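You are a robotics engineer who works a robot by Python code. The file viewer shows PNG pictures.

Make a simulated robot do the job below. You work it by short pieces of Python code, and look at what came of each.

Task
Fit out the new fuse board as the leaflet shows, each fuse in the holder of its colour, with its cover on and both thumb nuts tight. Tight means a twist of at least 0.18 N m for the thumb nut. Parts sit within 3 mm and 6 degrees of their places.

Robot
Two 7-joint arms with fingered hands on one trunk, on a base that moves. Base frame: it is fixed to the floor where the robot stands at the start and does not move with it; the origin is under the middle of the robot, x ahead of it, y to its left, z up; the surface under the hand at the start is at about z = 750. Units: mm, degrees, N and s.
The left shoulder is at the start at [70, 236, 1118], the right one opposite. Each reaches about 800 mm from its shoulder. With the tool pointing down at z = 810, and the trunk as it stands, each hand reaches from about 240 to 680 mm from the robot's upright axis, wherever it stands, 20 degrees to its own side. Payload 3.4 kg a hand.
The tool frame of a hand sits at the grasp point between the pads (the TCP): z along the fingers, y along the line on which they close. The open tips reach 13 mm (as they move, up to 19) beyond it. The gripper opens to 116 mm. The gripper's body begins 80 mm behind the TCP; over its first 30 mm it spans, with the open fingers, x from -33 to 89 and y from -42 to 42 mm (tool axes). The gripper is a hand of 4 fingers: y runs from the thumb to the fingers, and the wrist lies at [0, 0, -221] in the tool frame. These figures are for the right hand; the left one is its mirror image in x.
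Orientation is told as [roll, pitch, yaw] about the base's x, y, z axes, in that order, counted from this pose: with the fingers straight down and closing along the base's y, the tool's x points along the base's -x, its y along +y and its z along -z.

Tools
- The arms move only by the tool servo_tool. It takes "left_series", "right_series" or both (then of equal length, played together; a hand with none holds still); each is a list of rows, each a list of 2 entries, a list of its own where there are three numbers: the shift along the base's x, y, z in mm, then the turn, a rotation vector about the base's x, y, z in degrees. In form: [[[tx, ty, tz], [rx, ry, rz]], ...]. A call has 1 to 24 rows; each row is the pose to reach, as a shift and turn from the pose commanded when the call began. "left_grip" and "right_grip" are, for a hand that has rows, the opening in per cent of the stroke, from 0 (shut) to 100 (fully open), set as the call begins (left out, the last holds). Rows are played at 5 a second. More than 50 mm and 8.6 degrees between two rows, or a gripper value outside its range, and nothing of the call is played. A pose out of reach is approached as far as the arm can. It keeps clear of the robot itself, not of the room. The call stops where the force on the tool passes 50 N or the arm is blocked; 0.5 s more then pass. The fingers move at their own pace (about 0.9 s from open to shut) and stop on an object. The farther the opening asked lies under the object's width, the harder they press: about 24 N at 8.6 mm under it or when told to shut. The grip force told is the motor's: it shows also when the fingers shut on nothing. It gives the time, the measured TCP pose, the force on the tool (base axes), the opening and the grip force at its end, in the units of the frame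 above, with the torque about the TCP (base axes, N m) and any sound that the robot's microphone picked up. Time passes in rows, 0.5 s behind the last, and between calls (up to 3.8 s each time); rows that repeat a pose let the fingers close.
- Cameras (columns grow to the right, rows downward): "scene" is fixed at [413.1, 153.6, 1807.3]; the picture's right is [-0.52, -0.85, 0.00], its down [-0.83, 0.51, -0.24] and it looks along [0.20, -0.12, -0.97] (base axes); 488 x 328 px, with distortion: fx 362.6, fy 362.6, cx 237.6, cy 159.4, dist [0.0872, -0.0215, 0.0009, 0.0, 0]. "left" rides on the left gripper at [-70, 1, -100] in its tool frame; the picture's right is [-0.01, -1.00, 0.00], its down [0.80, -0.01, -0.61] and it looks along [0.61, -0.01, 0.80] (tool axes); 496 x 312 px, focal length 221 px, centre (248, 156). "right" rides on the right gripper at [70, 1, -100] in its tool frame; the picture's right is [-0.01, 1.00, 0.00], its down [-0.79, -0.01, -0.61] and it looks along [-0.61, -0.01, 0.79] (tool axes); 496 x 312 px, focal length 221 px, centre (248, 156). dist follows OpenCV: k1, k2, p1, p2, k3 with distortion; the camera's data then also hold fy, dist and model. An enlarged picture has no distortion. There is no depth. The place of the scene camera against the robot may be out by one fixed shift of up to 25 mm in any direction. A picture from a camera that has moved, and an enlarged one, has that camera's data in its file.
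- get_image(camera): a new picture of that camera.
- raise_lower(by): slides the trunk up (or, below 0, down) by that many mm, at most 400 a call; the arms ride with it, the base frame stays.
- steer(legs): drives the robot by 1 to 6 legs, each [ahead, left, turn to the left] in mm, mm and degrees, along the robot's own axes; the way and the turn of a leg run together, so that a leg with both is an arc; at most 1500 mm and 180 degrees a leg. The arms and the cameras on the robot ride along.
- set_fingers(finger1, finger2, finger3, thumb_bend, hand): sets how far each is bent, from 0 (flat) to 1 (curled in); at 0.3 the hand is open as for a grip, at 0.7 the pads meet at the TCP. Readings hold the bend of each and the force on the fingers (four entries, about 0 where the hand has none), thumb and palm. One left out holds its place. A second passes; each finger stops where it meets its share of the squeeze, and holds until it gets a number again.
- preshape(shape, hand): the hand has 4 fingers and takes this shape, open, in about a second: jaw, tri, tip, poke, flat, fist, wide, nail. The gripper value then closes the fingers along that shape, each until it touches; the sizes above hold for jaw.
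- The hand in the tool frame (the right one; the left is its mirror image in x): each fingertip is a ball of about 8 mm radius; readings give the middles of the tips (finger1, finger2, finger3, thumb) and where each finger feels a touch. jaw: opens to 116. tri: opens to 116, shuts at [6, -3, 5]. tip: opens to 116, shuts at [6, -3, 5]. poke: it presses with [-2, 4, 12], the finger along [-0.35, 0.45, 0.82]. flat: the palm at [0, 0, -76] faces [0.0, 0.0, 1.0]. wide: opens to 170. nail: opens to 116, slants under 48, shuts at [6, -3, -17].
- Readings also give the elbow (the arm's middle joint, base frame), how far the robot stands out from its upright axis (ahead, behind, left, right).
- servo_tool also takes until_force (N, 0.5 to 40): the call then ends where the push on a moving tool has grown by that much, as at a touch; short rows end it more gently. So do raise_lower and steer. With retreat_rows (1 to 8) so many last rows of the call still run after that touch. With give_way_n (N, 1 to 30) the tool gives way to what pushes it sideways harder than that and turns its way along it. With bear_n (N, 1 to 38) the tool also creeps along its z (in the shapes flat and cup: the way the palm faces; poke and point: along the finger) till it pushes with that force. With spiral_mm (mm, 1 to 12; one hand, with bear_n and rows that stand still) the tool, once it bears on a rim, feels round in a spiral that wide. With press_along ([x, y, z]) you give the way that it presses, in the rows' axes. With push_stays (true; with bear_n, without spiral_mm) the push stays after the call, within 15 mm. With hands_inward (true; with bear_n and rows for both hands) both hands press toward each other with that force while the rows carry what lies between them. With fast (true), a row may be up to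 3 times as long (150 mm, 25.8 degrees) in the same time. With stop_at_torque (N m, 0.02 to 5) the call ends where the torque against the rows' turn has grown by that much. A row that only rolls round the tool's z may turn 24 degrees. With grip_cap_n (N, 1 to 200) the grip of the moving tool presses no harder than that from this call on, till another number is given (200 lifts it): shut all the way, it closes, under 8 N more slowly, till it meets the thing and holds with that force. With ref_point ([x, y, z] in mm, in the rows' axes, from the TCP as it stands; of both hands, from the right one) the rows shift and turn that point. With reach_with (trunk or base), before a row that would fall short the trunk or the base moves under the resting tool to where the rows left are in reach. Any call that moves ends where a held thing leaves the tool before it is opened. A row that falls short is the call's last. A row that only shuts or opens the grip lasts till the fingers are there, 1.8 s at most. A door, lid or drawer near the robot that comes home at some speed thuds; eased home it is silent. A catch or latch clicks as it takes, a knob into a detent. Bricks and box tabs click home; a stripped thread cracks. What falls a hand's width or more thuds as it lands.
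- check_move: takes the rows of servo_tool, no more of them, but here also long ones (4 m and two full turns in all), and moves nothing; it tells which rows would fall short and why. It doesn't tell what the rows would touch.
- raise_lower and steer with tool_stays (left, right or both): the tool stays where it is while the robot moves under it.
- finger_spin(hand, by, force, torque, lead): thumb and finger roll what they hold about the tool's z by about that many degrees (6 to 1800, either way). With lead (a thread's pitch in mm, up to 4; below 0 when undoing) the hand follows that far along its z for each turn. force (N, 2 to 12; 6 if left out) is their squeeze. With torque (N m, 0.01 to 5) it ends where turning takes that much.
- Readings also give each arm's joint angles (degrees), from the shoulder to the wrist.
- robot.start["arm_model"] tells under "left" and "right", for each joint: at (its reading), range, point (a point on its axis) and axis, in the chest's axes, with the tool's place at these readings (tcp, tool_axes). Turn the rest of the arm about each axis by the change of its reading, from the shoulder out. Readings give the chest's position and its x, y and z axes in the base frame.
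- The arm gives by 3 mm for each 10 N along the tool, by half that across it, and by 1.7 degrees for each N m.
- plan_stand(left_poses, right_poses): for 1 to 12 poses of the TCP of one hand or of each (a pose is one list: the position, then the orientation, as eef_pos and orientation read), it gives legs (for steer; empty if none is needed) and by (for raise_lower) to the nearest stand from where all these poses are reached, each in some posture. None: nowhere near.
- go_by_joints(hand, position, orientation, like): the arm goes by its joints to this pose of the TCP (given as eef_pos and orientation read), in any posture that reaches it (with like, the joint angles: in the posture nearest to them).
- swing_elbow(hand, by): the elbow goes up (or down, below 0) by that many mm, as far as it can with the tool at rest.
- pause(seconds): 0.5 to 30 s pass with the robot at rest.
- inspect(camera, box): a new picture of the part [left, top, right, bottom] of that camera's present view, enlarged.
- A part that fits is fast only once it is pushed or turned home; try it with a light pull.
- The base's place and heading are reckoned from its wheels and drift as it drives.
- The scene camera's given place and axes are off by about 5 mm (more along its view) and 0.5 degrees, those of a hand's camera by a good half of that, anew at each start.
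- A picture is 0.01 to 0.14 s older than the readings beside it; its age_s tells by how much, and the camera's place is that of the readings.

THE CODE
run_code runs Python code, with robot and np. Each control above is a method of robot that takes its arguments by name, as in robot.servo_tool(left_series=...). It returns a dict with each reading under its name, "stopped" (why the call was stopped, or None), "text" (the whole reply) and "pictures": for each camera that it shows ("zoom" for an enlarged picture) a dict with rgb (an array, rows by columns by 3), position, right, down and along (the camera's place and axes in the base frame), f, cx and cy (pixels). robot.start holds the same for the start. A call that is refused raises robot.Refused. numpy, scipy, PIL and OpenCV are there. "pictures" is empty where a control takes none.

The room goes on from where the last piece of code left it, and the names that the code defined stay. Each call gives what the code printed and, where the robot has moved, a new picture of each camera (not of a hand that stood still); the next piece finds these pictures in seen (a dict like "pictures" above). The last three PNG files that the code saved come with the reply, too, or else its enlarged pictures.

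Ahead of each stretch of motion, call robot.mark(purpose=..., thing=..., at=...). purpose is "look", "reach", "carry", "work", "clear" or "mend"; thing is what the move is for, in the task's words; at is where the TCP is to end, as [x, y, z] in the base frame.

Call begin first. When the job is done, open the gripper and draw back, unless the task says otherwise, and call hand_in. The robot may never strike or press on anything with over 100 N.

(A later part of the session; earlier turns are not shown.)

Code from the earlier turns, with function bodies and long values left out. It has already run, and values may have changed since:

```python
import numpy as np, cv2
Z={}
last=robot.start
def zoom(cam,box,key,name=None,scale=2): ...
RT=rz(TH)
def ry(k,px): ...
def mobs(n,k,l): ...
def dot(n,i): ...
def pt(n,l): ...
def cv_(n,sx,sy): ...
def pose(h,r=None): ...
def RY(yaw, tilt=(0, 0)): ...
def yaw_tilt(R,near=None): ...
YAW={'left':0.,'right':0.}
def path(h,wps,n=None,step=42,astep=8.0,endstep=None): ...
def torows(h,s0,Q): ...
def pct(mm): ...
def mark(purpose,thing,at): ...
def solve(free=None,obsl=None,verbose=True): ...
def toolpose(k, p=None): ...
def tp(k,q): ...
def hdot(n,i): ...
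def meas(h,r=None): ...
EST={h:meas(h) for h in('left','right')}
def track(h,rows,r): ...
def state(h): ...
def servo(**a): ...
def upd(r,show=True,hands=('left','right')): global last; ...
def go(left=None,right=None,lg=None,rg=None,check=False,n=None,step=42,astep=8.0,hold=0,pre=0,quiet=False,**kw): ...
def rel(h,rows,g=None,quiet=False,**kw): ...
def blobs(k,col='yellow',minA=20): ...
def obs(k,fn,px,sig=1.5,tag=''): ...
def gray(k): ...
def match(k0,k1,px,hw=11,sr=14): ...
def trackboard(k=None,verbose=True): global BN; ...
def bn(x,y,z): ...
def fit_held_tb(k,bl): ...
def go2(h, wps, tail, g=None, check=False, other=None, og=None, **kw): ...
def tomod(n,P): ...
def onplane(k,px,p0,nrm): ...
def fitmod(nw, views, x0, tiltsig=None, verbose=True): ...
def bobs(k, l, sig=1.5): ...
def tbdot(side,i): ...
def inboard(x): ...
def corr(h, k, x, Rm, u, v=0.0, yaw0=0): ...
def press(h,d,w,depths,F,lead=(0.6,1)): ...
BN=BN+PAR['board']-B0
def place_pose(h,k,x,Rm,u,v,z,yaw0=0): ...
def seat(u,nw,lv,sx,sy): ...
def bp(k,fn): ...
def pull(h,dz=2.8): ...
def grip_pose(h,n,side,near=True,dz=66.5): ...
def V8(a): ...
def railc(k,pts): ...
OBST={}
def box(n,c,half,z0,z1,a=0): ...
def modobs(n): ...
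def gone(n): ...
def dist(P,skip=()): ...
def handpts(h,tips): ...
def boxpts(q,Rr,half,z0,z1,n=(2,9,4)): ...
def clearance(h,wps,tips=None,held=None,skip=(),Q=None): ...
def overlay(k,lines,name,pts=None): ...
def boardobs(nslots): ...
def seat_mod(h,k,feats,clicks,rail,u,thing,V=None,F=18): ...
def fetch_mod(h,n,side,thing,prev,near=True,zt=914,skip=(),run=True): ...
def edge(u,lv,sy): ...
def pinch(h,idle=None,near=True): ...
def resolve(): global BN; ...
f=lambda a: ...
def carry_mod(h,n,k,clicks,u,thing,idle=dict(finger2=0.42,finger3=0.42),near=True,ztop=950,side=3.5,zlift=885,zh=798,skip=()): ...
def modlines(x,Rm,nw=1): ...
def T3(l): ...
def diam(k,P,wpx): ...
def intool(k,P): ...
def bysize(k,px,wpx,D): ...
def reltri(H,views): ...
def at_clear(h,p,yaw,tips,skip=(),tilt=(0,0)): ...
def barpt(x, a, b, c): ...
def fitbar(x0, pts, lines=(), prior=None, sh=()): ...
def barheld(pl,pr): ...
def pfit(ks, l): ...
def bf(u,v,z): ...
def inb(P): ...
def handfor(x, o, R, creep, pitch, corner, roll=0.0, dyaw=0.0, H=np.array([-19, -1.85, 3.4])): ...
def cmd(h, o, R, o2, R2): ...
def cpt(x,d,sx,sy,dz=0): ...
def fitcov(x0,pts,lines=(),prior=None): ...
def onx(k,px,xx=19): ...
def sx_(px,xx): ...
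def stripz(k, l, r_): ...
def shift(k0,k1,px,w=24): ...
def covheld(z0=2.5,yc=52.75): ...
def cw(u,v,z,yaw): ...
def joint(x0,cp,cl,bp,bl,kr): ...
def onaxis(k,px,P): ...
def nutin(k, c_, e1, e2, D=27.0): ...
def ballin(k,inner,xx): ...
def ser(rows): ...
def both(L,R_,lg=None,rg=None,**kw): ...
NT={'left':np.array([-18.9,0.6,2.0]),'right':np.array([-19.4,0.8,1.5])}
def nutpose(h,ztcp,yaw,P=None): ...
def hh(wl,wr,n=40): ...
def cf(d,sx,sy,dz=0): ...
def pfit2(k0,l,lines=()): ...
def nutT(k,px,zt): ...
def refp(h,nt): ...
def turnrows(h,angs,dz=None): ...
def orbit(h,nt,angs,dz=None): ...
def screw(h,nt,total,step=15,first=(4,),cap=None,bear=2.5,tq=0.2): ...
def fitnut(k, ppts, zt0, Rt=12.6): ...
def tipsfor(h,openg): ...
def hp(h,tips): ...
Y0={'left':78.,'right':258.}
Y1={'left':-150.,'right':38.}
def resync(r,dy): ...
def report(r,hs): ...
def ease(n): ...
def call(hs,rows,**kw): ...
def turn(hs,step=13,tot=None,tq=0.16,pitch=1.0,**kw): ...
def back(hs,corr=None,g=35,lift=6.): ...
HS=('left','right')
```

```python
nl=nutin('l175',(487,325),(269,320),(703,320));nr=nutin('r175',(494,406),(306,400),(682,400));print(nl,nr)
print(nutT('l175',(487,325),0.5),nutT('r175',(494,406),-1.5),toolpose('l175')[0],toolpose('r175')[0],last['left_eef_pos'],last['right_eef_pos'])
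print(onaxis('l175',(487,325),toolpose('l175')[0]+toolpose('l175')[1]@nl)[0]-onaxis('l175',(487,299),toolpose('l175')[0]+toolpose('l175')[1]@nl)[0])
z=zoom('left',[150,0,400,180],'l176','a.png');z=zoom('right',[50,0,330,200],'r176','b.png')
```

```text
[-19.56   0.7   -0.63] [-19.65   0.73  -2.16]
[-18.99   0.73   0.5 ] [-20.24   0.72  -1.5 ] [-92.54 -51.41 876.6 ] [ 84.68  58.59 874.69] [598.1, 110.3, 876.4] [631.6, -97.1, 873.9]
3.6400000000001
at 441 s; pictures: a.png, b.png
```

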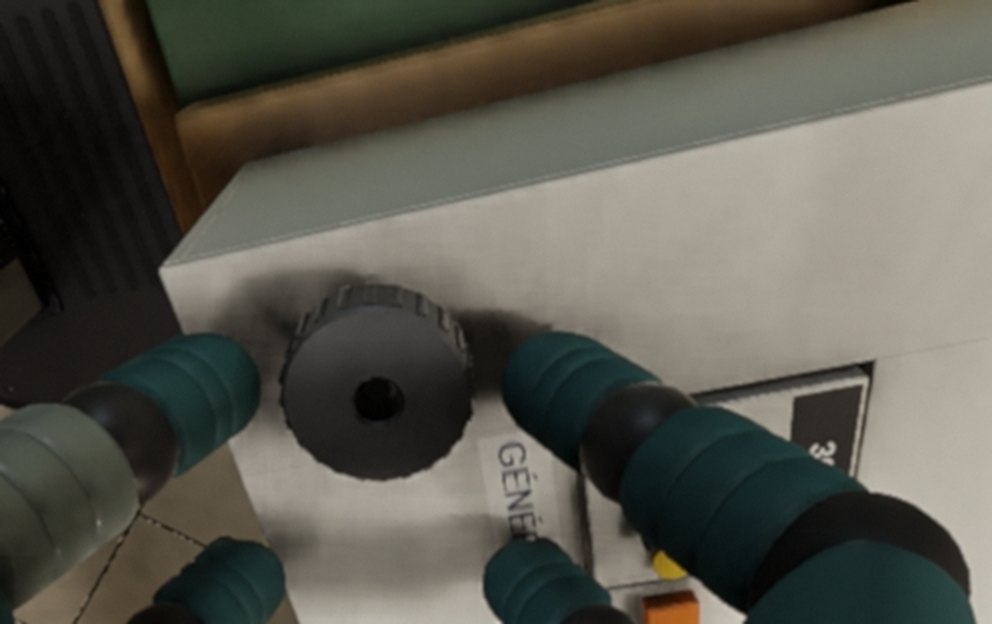

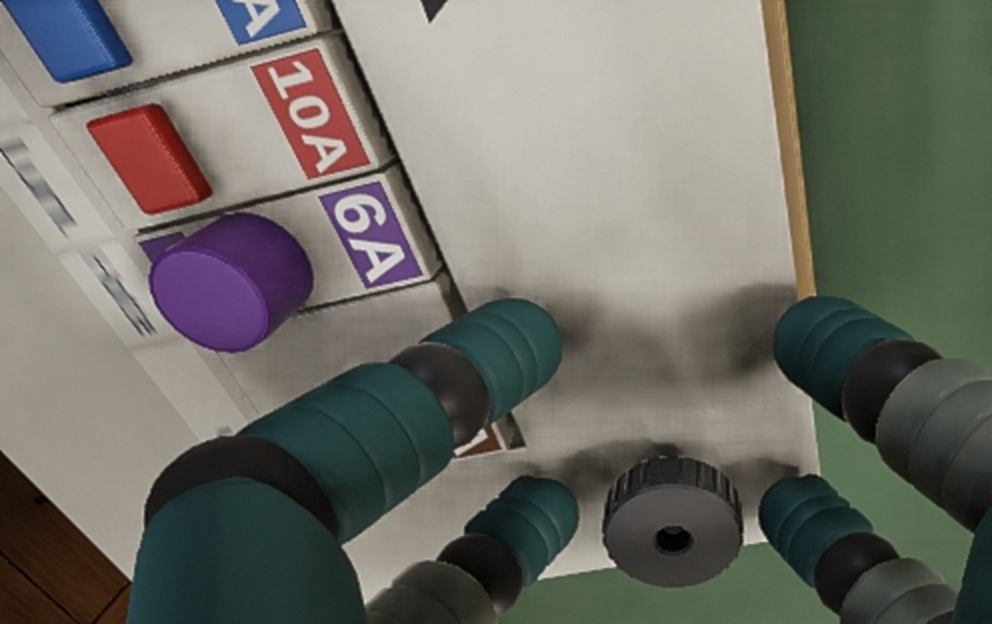

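```python
NT['left']=np.array([-19.3,0.6,0.]);NT['right']=np.array([-19.9,0.7,-2.])
def grip(hs,cap=14,rows=None):
    return call(hs,{h:[(0,0,0)] if rows is None else rows[h] for h in hs},grip_cap_n=cap,**{h+'_grip':pct(10) for h in hs})
r=grip(HS)
r=turn(HS,step=13)
z=zoom('left',[228,100,256,128],'l177','a.png');z=zoom('right',[233,156,261,184],'r177','b.png')
```

```text
t 445.9 stopped:  | heard: None
   left yaw 77.7 z 876.3 axis [-111.5  -49.8] F [-1.1 -0.3 -0.6] Ftool [-1.   0.5] Tz -0.02 Taxis -0.029 ff [13.8, 0.0, 0.0, 0.0, 13.9, 0.0] q7 86.5
   right yaw 258.0 z 875.0 axis [104.3  55.4] F [ 0.4  0.3 -1.4] Ftool [-0.4  0.4] Tz -0.04 Taxis -0.047 ff [0.0, 12.0, 11.8, 0.0, 0.1, 0.0] q7 -103.7
t 450.4 stopped:  | heard: None
   left yaw -149.6 z 875.8 axis [-111.3  -50. ] F [ 0.9 -0.9 -1. ] Ftool [-1.2  0.3] Tz 0.03 Taxis 0.024 ff [15.5, 0.0, 0.1, 0.1, 14.1, 0.0] q7 -145.9
   right yaw 38.0 z 874.4 axis [104.6  55.7] F [-3.4  0.2 -1.7] Ftool [-2.2  2.6] Tz 0.07 Taxis 0.019 ff [0.0, 13.0, 10.7, 0.0, 0.0, 0.1] q7 113.6
at 451 s; pictures: scene, right, left, a.png, b.png
```

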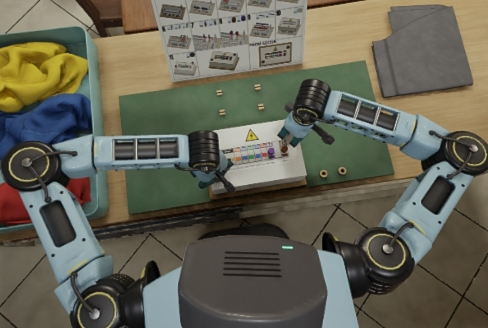

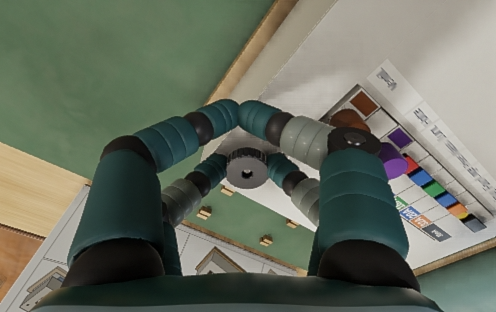

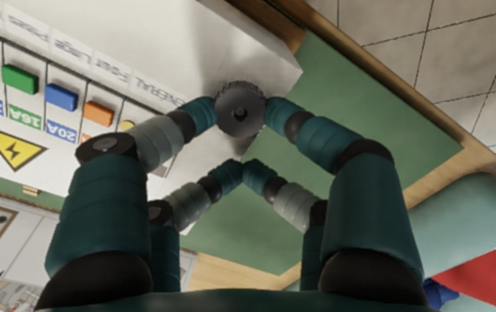

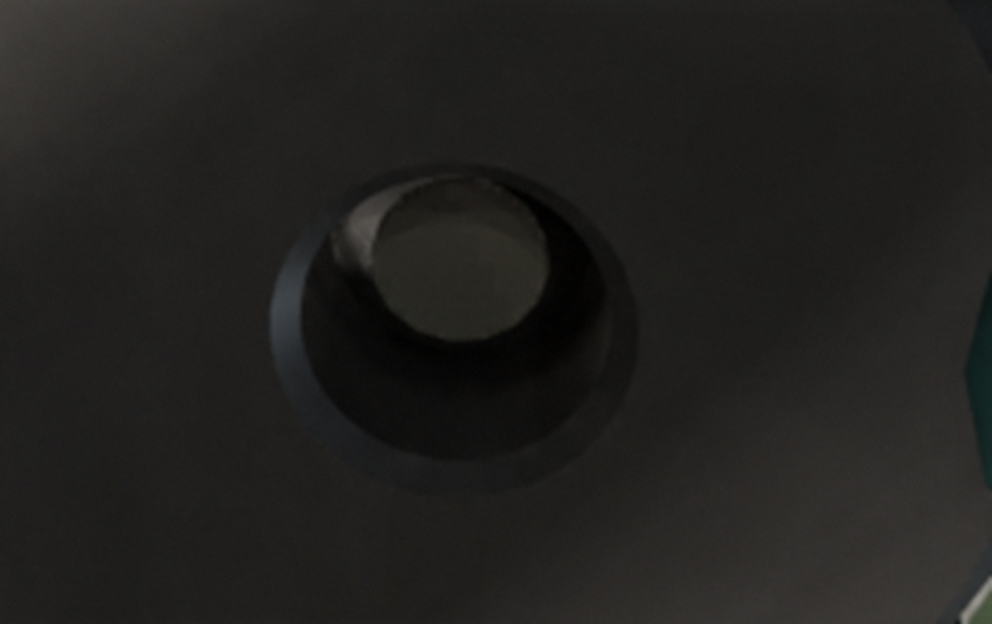

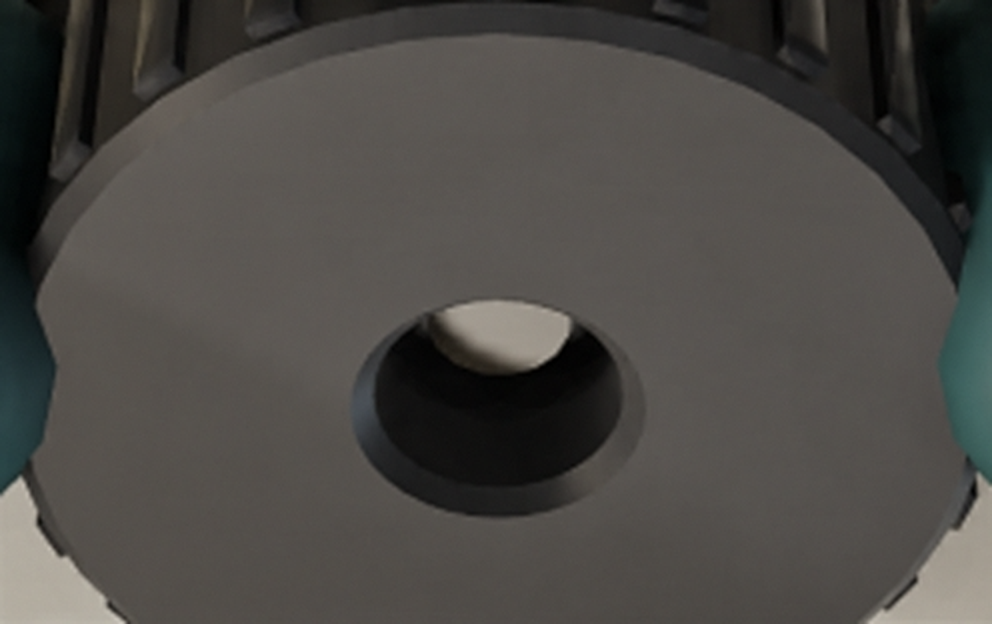

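```python
REF={'left':('l175',[202,74,282,154],(487,325),nl,(120,112)),'right':('r175',[210,125,284,199],(494,406),nr,(102,75))}
REF['left']=REF['left'][:3]+(np.array([-19.3,0.7,-0.1]),REF['left'][4]);REF['right']=REF['right'][:3]+(np.array([-19.9,0.7,-1.85]),REF['right'][4])
def seenut(h,name=None):
    k0,bx,c0_,n0,(wx,wy)=REF[h];k='n%d'%len(Z);zoom(h,bx,k,name)
    g=lambda k:cv2.GaussianBlur(cv2.cvtColor(Z[k]['rgb'],cv2.COLOR_RGB2GRAY).astype(np.float32),(0,0),1.2)
    A,Bm=g(k0),g(k);x0,y0=int(c0_[0]/2),int(c0_[1]/2);ya=y0-int(wy*.55);t=A[ya:y0+wy-8,x0-wx:x0+wx]
    M=np.array([[1,0,x0-wx],[0,1,ya]],np.float32)
    res=cv2.matchTemplate(Bm,t,cv2.TM_CCOEFF_NORMED);_,_,_,loc=cv2.minMaxLoc(res);M[:,2]=loc
    c,M=cv2.findTransformECC(t,Bm,M,cv2.MOTION_AFFINE,(3,200,1e-6),None,3)
    px=(M@np.array([c0_[0]/2-(x0-wx),c0_[1]/2-ya,1]))*2
    o,R=toolpose(k);oc,d=ry(k,px);oc=R.T@(oc-o);d=R.T@d
    n_=oc+d*np.linalg.norm(n0-oc)/M[0,0]
    print('  see',h,'px',px.round(1),'scale %.4f'%M[0,0],'cc %.3f'%c,'nut',n_.round(2),'tcp z',o[2].round(1));return n_,c
r=back(HS,corr={'left':(0,0,-0.3),'right':(0,0,0.7)})
a=seenut('left','a.png');b=seenut('right','b.png')
```

```text
t 457.5 stopped:  | heard: None
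   left yaw 78.2 z 875.9 axis [-112.8  -50.2] F [-0.9 -0.2  0.6] Ftool [-0.9  0.4] Tz -0.01 Taxis -0.016 ff [0.0, 0.1, 0.1, 0.0, 0.0, 0.0] q7 87.0
   right yaw 258.2 z 876.1 axis [104.8  56.3] F [0.3 0.1 1. ] Ftool [-0.2  0.2] Tz -0.01 Taxis -0.013 ff [0.0, 0.0, 0.1, 0.0, 0.0, 0.0] q7 -103.8
  see left px [506.7 337.7] scale 0.9981 cc 0.998 nut [-18.49  -0.52  -0.25] tcp z 877.0
  see right px [489.1 392.9] scale 0.9953 cc 0.971 nut [-19.63   0.37  -0.76] tcp z 875.0
at 458 s; pictures: scene, right, left, a.png, b.png
```

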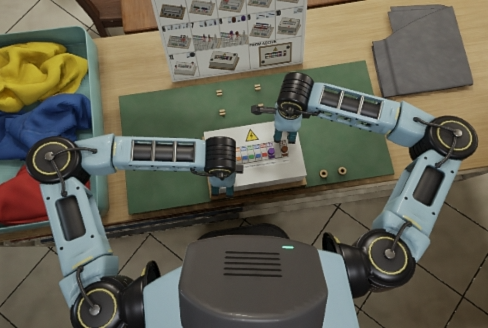

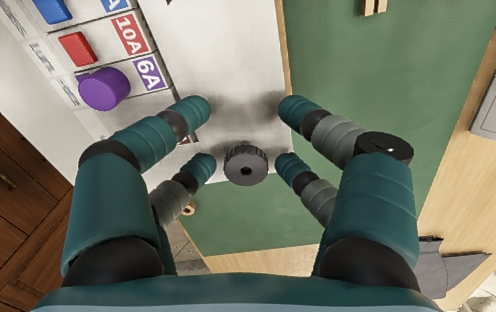

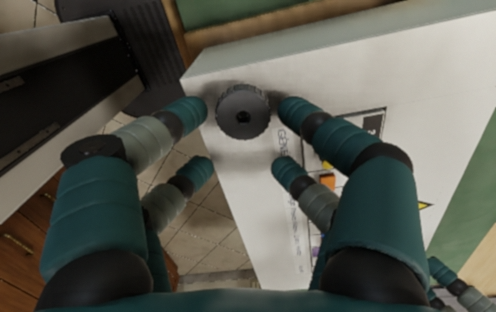

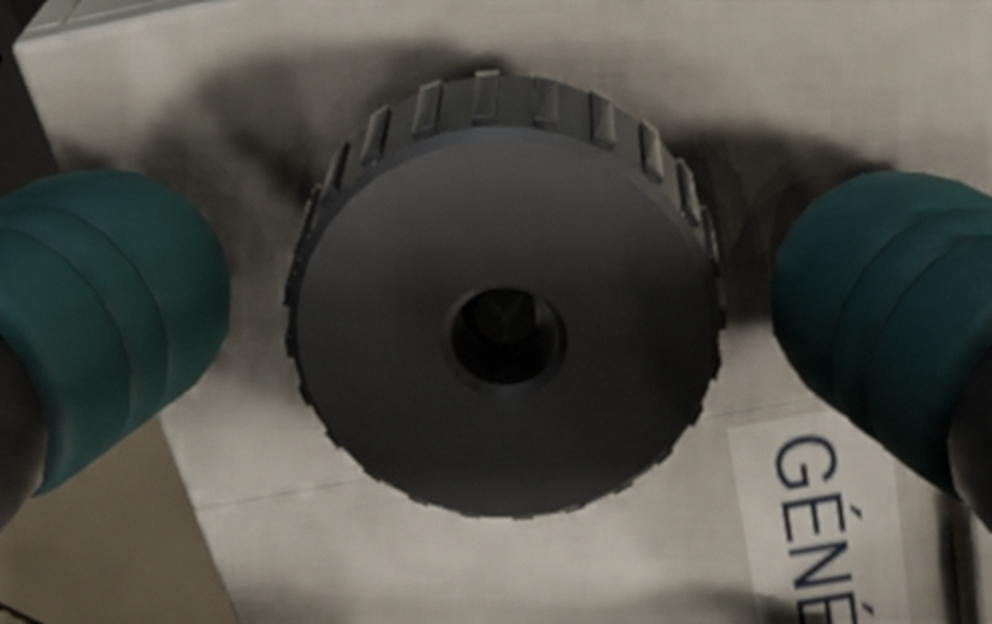

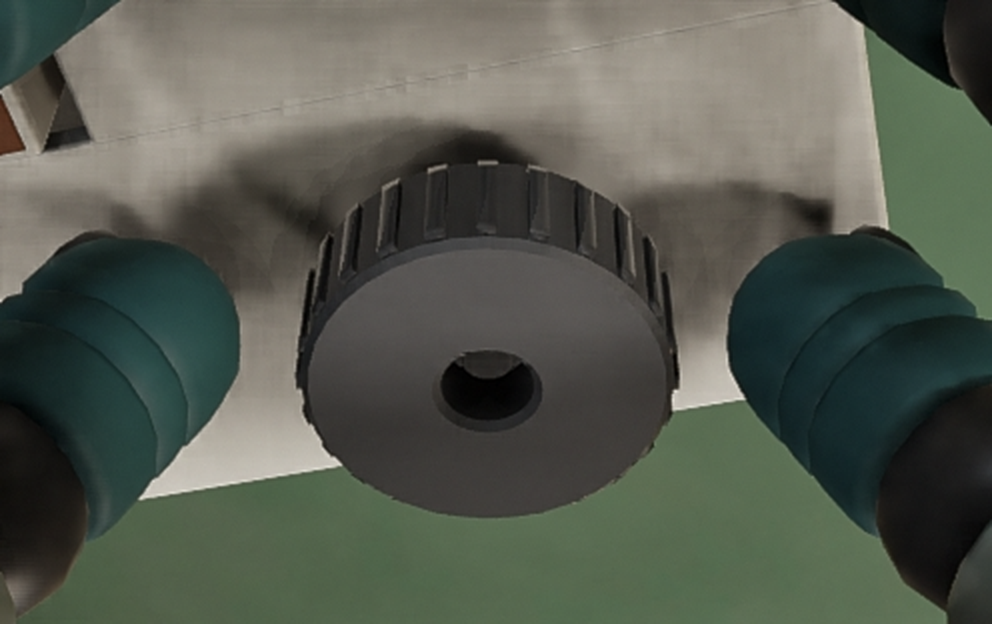

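```python
NS={'left':a[0],'right':b[0]};STROKES=2
def cycle(hs,dz,step=13):
    global STROKES
    for h in hs:NT[h]=NS[h].copy()
    r=grip(hs)
    ff=[max(r[h+'_finger forces']) for h in hs]
    if min(ff)<8:print('weak grip');return False
    r=turn(hs,step=step);STROKES+=1
    if r['stopped'] or r.get('heard'):return False
    if max(np.linalg.norm(r[h+'_force']) for h in hs)>9:print('high force');return False
    corr={}
    for h in hs:
        e=RY(Y0[h])@np.r_[NS[h][0]+19.2,NS[h][1]-0.2,0];corr[h]=(e[0]*.7,e[1]*.7,dz[h])
    r=back(hs,corr=corr)
    for h in hs:
        n_,c=seenut(h,'a.png' if h=='left' else 'b.png');NS[h]=n_
        if c<0.9 or abs(n_[0]+19.2)>2.2 or abs(n_[1])>2.2:return False
    return not r['stopped']
for i in range(2):
    if not cycle(HS,{'left':0.0,'right':0.4}):break
print(STROKES)
```

```text
t 462.7 stopped:  | heard: None
   left yaw 78.1 z 875.5 axis [-112.   -49.1] F [-0.3 -0.2 -0.1] Ftool [-0.3  0.3] Tz 0.01 Taxis 0.004 ff [13.3, 0.0, 0.1, 0.0, 13.2, 0.1] q7 86.9
   right yaw 258.2 z 875.7 axis [104.5  56.2] F [ 0.8  1.  -1. ] Ftool [-0.6  1.1] Tz 0.08 Taxis 0.058 ff [0.1, 12.4, 11.8, 0.0, 0.1, 0.1] q7 -103.8
t 467.2 stopped:  | heard: None
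   left yaw -149.9 z 874.9 axis [-110.3  -49.7] F [-2.  -1.6  0.1] Ftool [-0.4 -2.6] Tz -0.01 Taxis 0.037 ff [12.3, 0.0, 0.0, 0.0, 14.5, 0.0] q7 -146.1
   right yaw 38.1 z 874.9 axis [102.3  55.2] F [-0.1  0.5 -0.6] Ftool [-0.5 -0.2] Tz 0.03 Taxis 0.035 ff [0.1, 12.3, 12.5, 0.0, 0.0, 0.0] q7 113.6
t 471.8 stopped:  | heard: None
   left yaw 78.1 z 875.1 axis [-110.2  -47.7] F [-0.1 -0.2  0.1] Ftool [-0.1  0.2] Tz 0.01 Taxis 0.006 ff [0.1, 0.0, 0.0, 0.0, 0.0, 0.0] q7 87.2
   right yaw 258.0 z 875.5 axis [105.2  56. ] F [-0.1  0.7  0.8] Ftool [0.2 0.7] Tz 0.02 Taxis 0.006 ff [0.0, 0.0, 0.0, 0.0, 0.1, 0.0] q7 -103.8
  see left px [483.8 330.7] scale 1.0073 cc 0.996 nut [-19.34   0.89  -0.98] tcp z 875.0
  see right px [490.1 383.2] scale 0.9979 cc 0.951 nut [-18.88   0.44  -0.56] tcp z 874.4
t 472.9 stopped:  | heard: None
   left yaw 78.2 z 873.9 axis [-112.1  -50.4] F [-0.1 -0.6 -0.2] Ftool [0.  0.6] Tz -0.05 Taxis -0.061 ff [14.2, 0.0, 0.0, 0.1, 13.9, 0.1] q7 87.1
   right yaw 257.9 z 875.0 axis [104.5  56.4] F [ 0.1  0.6 -1.6] Ftool [0.  0.6] Tz 0.03 Taxis 0.019 ff [0.0, 11.8, 11.6, 0.1, 0.0, 0.0] q7 -103.8
t 477.4 stopped:  | heard: None
   left yaw -150.5 z 874.2 axis [-110.7  -50. ] F [ 2.2  0.9 -0.5] Ftool [-0.3  2.4] Tz 0.09 Taxis 0.044 ff [15.6, 0.1, 0.0, 0.0, 13.0, 0.0] q7 -146.6
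   right yaw 38.1 z 875.6 axis [104.3  54.2] F [-0.8 -2.3 -1. ] Ftool [1.3 2. ] Tz 0.04 Taxis 0.002 ff [0.1, 13.1, 12.0, 0.1, 0.1, 0.0] q7 113.6
t 481.8 stopped:  | heard: None
   left yaw 78.2 z 874.6 axis [-111.4  -51. ] F [0.2 1.9 0.4] Ftool [-0.2 -1.9] Tz 0.01 Taxis 0.047 ff [0.0, 0.0, 0.0, 0.0, 0.0, 0.0] q7 87.2
   right yaw 258.1 z 876.8 axis [104.9  55.9] F [-0.2  0.5  0.6] Ftool [0.3 0.4] Tz -0.01 Taxis -0.018 ff [0.0, 0.0, 0.1, 0.0, 0.0, 0.0] q7 -103.6
  see left px [492.2 327.8] scale 1.0015 cc 0.994 nut [-19.21   0.38  -0.32] tcp z 875.2
  see right px [494.8 387.1] scale 0.9820 cc 0.930 nut [-20.53   0.76   0.89] tcp z 875.1
4
at 482 s; pictures: scene, a.png, b.png
```

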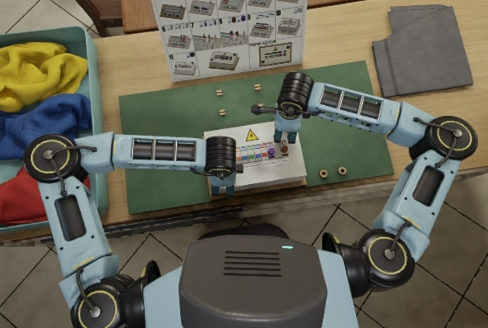

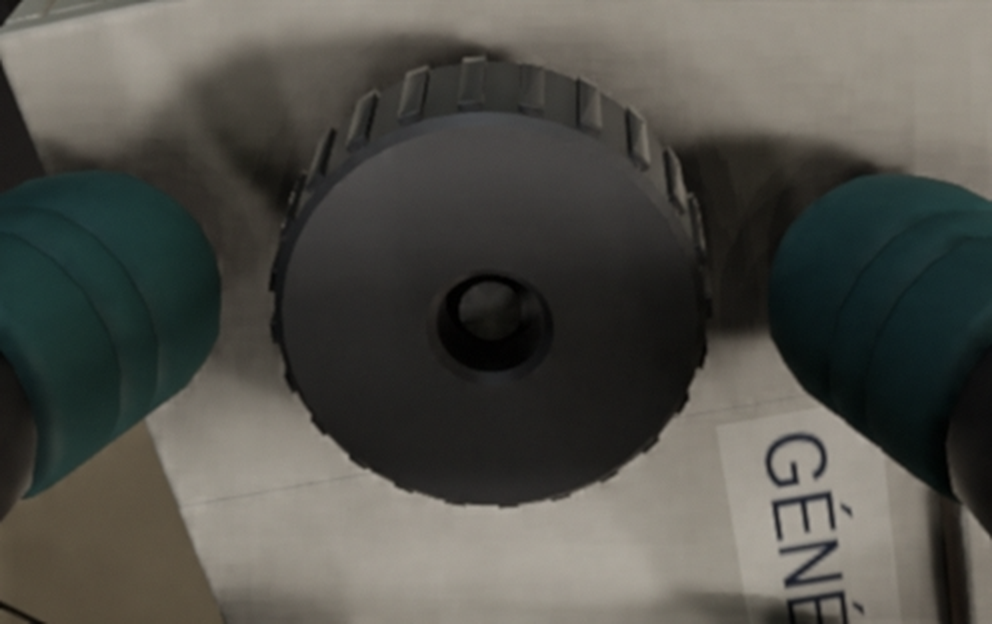

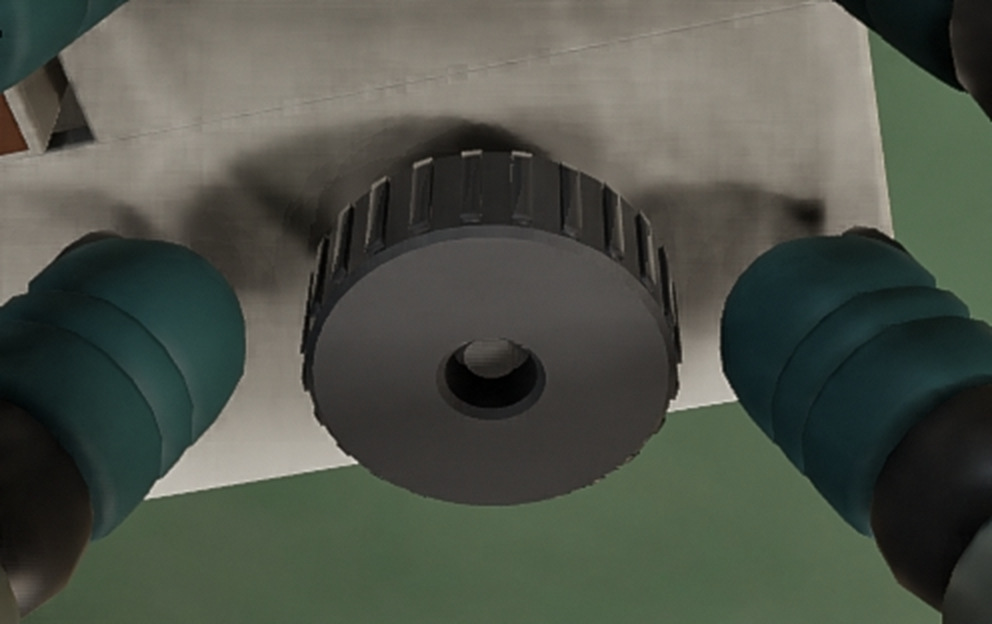

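```python
kR='n%d'%len(Z);zoom('right',[210,125,284,199],kR)
nR=nutT(kR,(491,379),0.45);print(nR)
REF['right']=(kR,[210,125,284,199],(491,379),nR,(102,68));NS['right']=nR
for i in range(2):
    if not cycle(HS,{'left':0.25 if i==0 else 0.6,'right':0.1 if i==0 else 0.4}):break
print(STROKES)
```

```text
[-19.36   0.5    0.45]
t 487.0 stopped:  | heard: None
   left yaw 78.1 z 874.4 axis [-111.2  -50.6] F [ 0.4 -1.1 -0.8] Ftool [0.6 1. ] Tz 0.02 Taxis -0.000 ff [13.6, 0.0, 0.1, 0.0, 13.0, 0.0] q7 87.1
   right yaw 257.9 z 876.4 axis [105.4  55.8] F [ 1.2  0.3 -0.7] Ftool [-1.1  0.5] Tz 0.04 Taxis 0.030 ff [0.0, 12.3, 11.5, 0.0, 0.1, 0.0] q7 -103.6
t 491.5 stopped:  | heard: None
   left yaw -149.7 z 873.8 axis [-111.1  -49.2] F [ 1.4 -0.7  0.1] Ftool [-1.3  0.8] Tz 0.03 Taxis 0.014 ff [14.4, 0.0, 0.1, 0.0, 13.4, 0.0] q7 -146.0
   right yaw 38.2 z 874.0 axis [104.4  54.4] F [-0.2 -1.  -0.6] Ftool [0.6 0.8] Tz 0.02 Taxis 0.004 ff [0.0, 12.0, 11.2, 0.0, 0.0, 0.0] q7 113.7
t 496.0 stopped:  | heard: None
   left yaw 77.7 z 874.0 axis [-111.1  -49.7] F [ 0.5 -0.7 -0.2] Ftool [0.6 0.5] Tz -0.01 Taxis -0.021 ff [0.0, 0.0, 0.0, 0.1, 0.0, 0.0] q7 87.1
   right yaw 257.9 z 874.2 axis [105.1  55.3] F [-0.8  0.3  0.5] Ftool [0.8 0.1] Tz 0.03 Taxis 0.027 ff [0.0, 0.0, 0.0, 0.0, 0.0, 0.0] q7 -103.8
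  see left px [495.3 324.4] scale 1.0020 cc 0.986 nut [-19.42   0.19  -0.27] tcp z 873.8
  see right px [483.1 393.5] scale 1.0053 cc 0.986 nut [-19.66  -0.07  -0.79] tcp z 872.9
t 501.1 stopped:  | heard: None
   left yaw 77.6 z 873.5 axis [-110.8  -50.2] F [-0.2 -1.1 -0.3] Ftool [0.  1.1] Tz 0.03 Taxis 0.009 ff [14.1, 0.1, 0.0, 0.0, 13.0, 0.1] q7 86.9
   right yaw 257.9 z 873.7 axis [105.3  54.7] F [-0.3 -0.6 -0.3] Ftool [ 0.2 -0.6] Tz 0.03 Taxis 0.042 ff [0.0, 12.2, 12.2, 0.0, 0.0, 0.0] q7 -103.7
t 505.7 stopped:  | heard: None
   left yaw -149.9 z 873.1 axis [-111.6  -49. ] F [ 2.9 -0.2  1.1] Ftool [-1.6  2.4] Tz 0.12 Taxis 0.073 ff [16.9, 0.0, 0.1, 0.0, 13.9, 0.0] q7 -146.3
   right yaw 38.0 z 873.7 axis [105.3  55. ] F [-1.7 -0.4 -0.7] Ftool [-0.7  1.6] Tz 0.04 Taxis 0.009 ff [0.0, 13.3, 11.9, 0.0, 0.0, 0.0] q7 113.5
t 510.1 stopped:  | heard: None
   left yaw 78.3 z 873.8 axis [-113.7  -49.9] F [-0.7 -0.9 -0.1] Ftool [-0.5  1.1] Tz -0.03 Taxis -0.051 ff [0.1, 0.1, 0.0, 0.0, 0.0, 0.1] q7 87.1
   right yaw 258.5 z 874.1 axis [104.1  54.4] F [-0.6  0.4  0.3] Ftool [0.7 0.3] Tz -0.01 Taxis -0.015 ff [0.0, 0.1, 0.1, 0.0, 0.0, 0.1] q7 -104.4
  see left px [490.2 331.8] scale 0.9931 cc 0.985 nut [-18.57   0.53   0.4 ] tcp z 873.5
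  see right px [483.2 384.4] scale 0.9938 cc 0.950 nut [-20.21  -0.09   0.82] tcp z 874.5
6
at 510 s; pictures: scene, a.png, b.png
```

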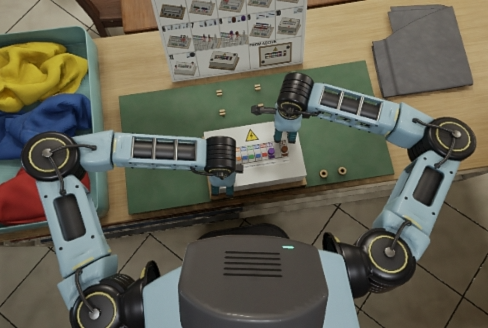

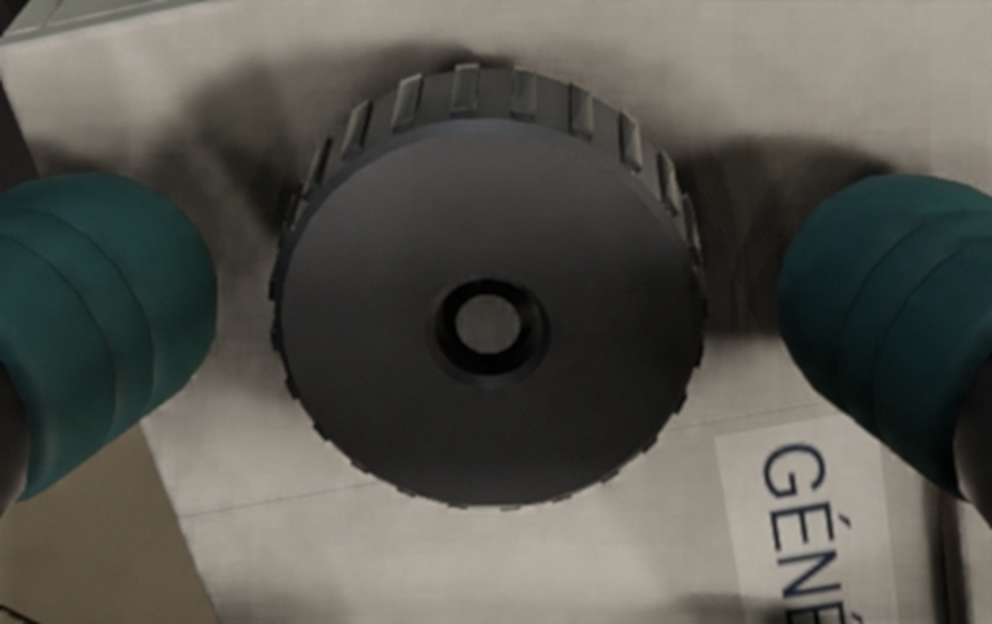

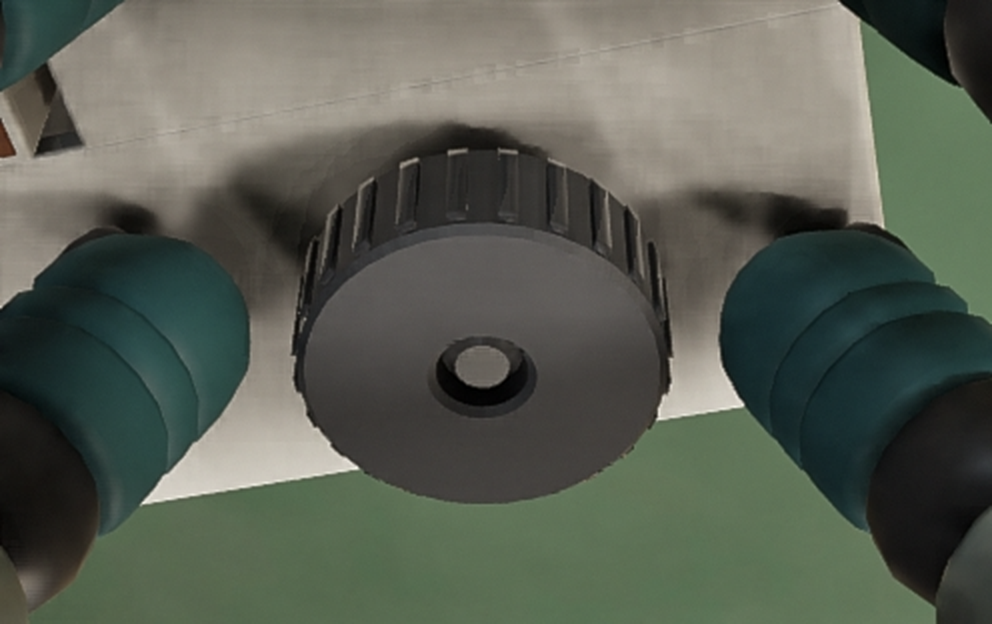

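```python
kR='n%d'%len(Z);zoom('right',[210,125,284,199],kR)
nR=nutT(kR,(483,377),0.8);print(nR)
REF['right']=(kR,[210,125,284,199],(483,377),nR,(100,66));NS['right']=nR
def cycle2(hs,dz,step=11):
    global STROKES
    for h in hs:NT[h]=NS[h].copy()
    r=grip(hs,cap=10)
    ff=[max(r[h+'_finger forces']) for h in hs]
    if min(ff)<6:print('weak grip');return False
    r=turn(hs,step=step,pitch=0.0,tq=0.15);STROKES+=1
    if r['stopped'] or r.get('heard'):return False
    if max(np.linalg.norm(r[h+'_force']) for h in hs)>9 or max(r[h+'_torque'][2] for h in hs)>0.16:print('high force');return False
    corr={}
    for h in hs:
        e=RY(Y0[h])@np.r_[NS[h][0]+19.2,NS[h][1]-0.2,0];corr[h]=(e[0]*.7,e[1]*.7,dz[h])
    r=back(hs,corr=corr)
    for h in hs:
        n_,c=seenut(h,'a.png' if h=='left' else 'b.png');NS[h]=n_
        if c<0.9 or abs(n_[0]+19.2)>2.2 or abs(n_[1])>2.2:return False
    return not r['stopped']
for i in range(2):
    if not cycle2(HS,{'left':0.1,'right':0.0}):break
print(STROKES)
```

```text
[-19.47  -0.09   0.8 ]
t 515.2 stopped:  | heard: None
   left yaw 78.1 z 873.4 axis [-113.3  -50.3] F [-0.4  0.2 -0.6] Ftool [-0.4 -0.1] Tz 0.01 Taxis 0.012 ff [9.0, 0.0, 0.1, 0.0, 9.0, 0.1] q7 87.5
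   right yaw 258.4 z 873.9 axis [104.   54.4] F [-1.  -0.2  0.6] Ftool [ 0.9 -0.4] Tz 0.07 Taxis 0.078 ff [0.1, 9.2, 9.0, 0.1, 0.0, 0.0] q7 -104.3
t 518.8 stopped: stopped in row 16 (left hand): the torque grew by the amount asked; the commanded pose is now the measured one | heard: None
   left yaw -67.1 z 874.3 axis [-111.6  -49.9] F [-0.7 -1.3  1.6] Ftool [ 1.1 -0.9] Tz 0.08 Taxis 0.096 ff [10.6, 0.0, 0.0, 0.0, 11.6, 0.0] q7 -58.8
   right yaw 117.4 z 874.7 axis [104.5  54.2] F [ 0.2  1.6 -0.2] Ftool [ 0.9 -1.3] Tz 0.03 Taxis 0.056 ff [0.1, 9.0, 10.6, 0.0, 0.1, 0.0] q7 30.7
7
at 519 s; pictures: scene, right, left, 760_zoom.png
```

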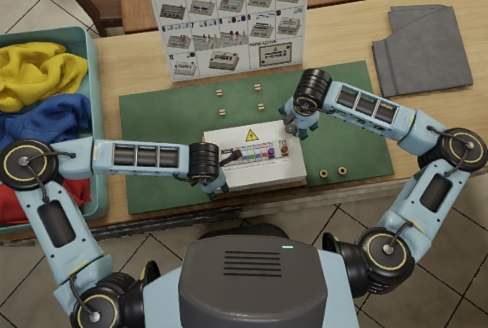

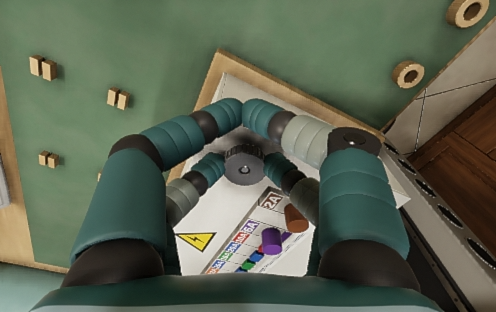

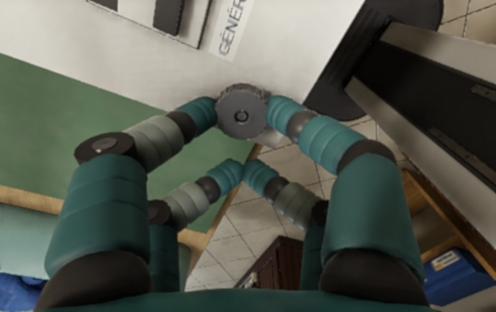

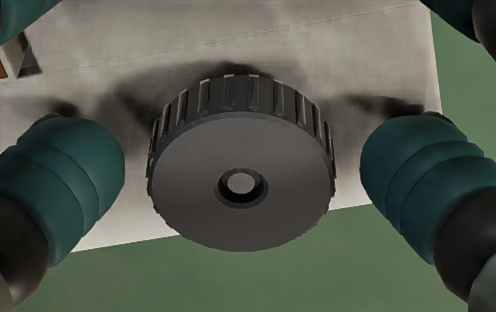

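```python
print(last.get('left_touch'),last['left_fingertips'],last.get('right_touch'))
z=zoom('left',[202,74,282,154],'l180','a.png');z=zoom('right',[210,125,284,199],'r180','b.png')
z=zoom('left',[228,102,256,130],'l181','c.png')
r=upd(robot.pause(seconds=0.5),show=False);print(r['left_torque'],r['left_force'],r['left_mean force'],r['right_torque'],r['right_mean force'])
```

```text
[[-18.7, 12.2, 4.4], None, None, [-18.5, -12.8, 5.3]] [[-19.5, 18.6, 5.2], [19.0, 6.0, 1.3], [19.2, -6.6, 1.3], [-18.9, -17.3, 3.6]] [None, [-20.0, 13.0, 4.4], [-18.3, -14.3, 5.0], None]
[-0.01, 0.01, 0.08] [0.5, 0.5, 1.4] [-0.41, 0.65, 1.27] [0.0, 0.01, -0.03] [1.45, -0.55, -0.43]
at 519 s; pictures: scene, a.png, b.png, c.png
```

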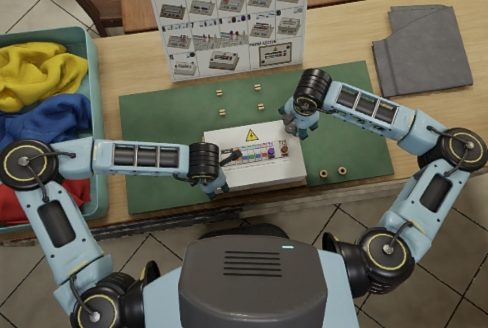

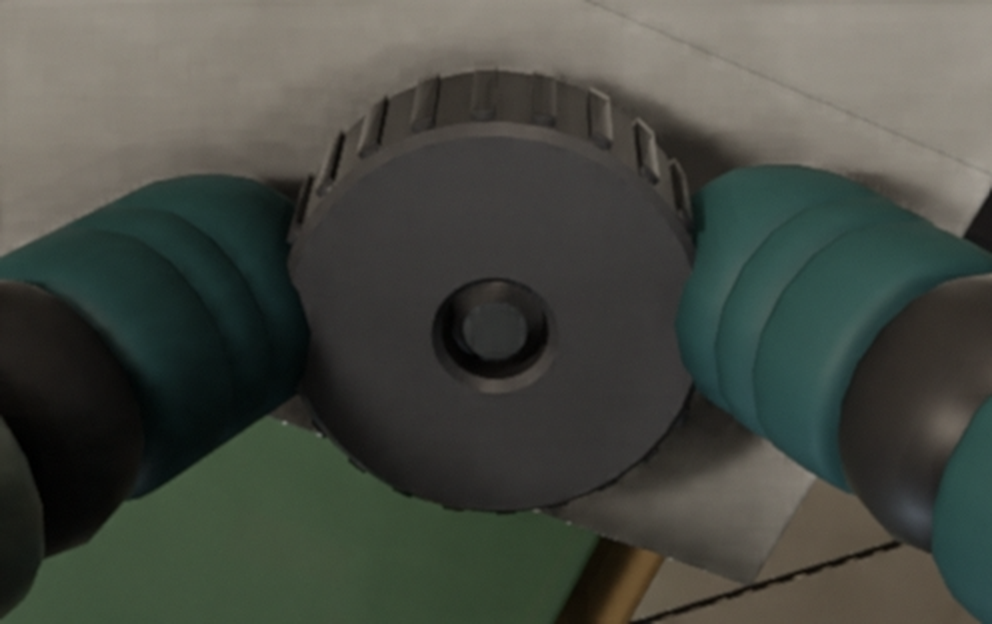

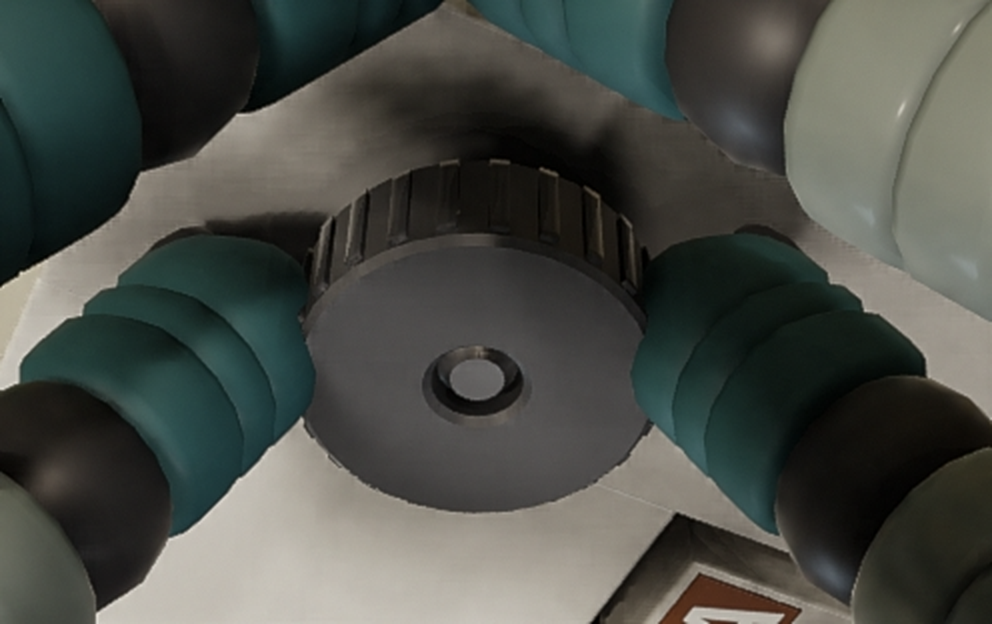

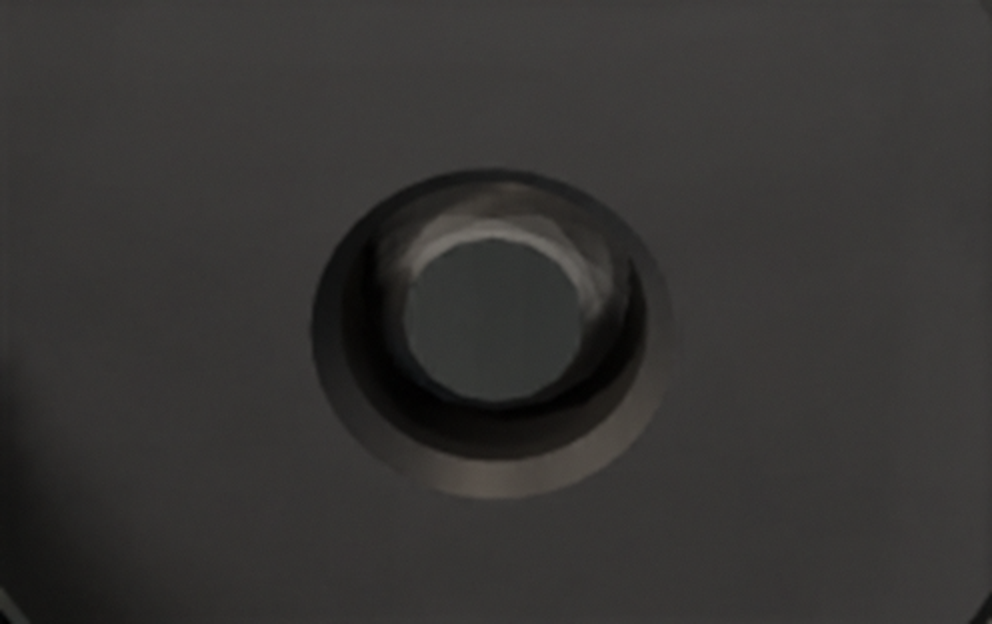

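```python
NT['left']=nutT('l180',(494,336),0.6);NT['right']=nutT('r180',(477,386),0.9);print(NT)
def turn2(hs,dz,step=9,tq=0.15,tot=None):
    tot={h:YAW[h]-Y1[h] for h in hs} if tot is None else tot
    n=int(np.ceil(max(tot.values())/step+1.1));e=ease(n)
    rows={h:orbit(h,NT[h],-tot[h]*e,np.full(n,dz[h])) for h in hs}
    return call(hs,rows,fast=bool(step>8.5),stop_at_torque=tq)
r=turn2(HS,{'left':0.8,'right':0.0},step=8.5)
z=zoom('left',[202,74,282,154],'l182','a.png');z=zoom('right',[210,125,284,199],'r182','b.png')
z=zoom('left',[228,102,256,130],'l183','c.png')
```

```text
{'left': array([-18.17,   0.3 ,   0.6 ]), 'right': array([-20.43,  -0.54,   0.9 ])}
t 522.9 stopped: stopped in row 8 (right hand): the torque grew by the amount asked; the commanded pose is now the measured one | heard: None
   left yaw -121.9 z 874.1 axis [-111.5  -49.8] F [0.7 0.2 0. ] Ftool [-0.5  0.5] Tz 0.22 Taxis 0.211 ff [11.0, 0.0, 0.0, 0.0, 10.8, 0.0] q7 -117.5
   right yaw 65.4 z 875.2 axis [103.8  54.9] F [-0.8  1.6 -0.3] Ftool [-1.4 -1.1] Tz 0.13 Taxis 0.152 ff [0.1, 8.9, 10.1, 0.0, 0.0, 0.0] q7 84.7
at 523 s; pictures: scene, right, left, a.png, b.png, c.png
```

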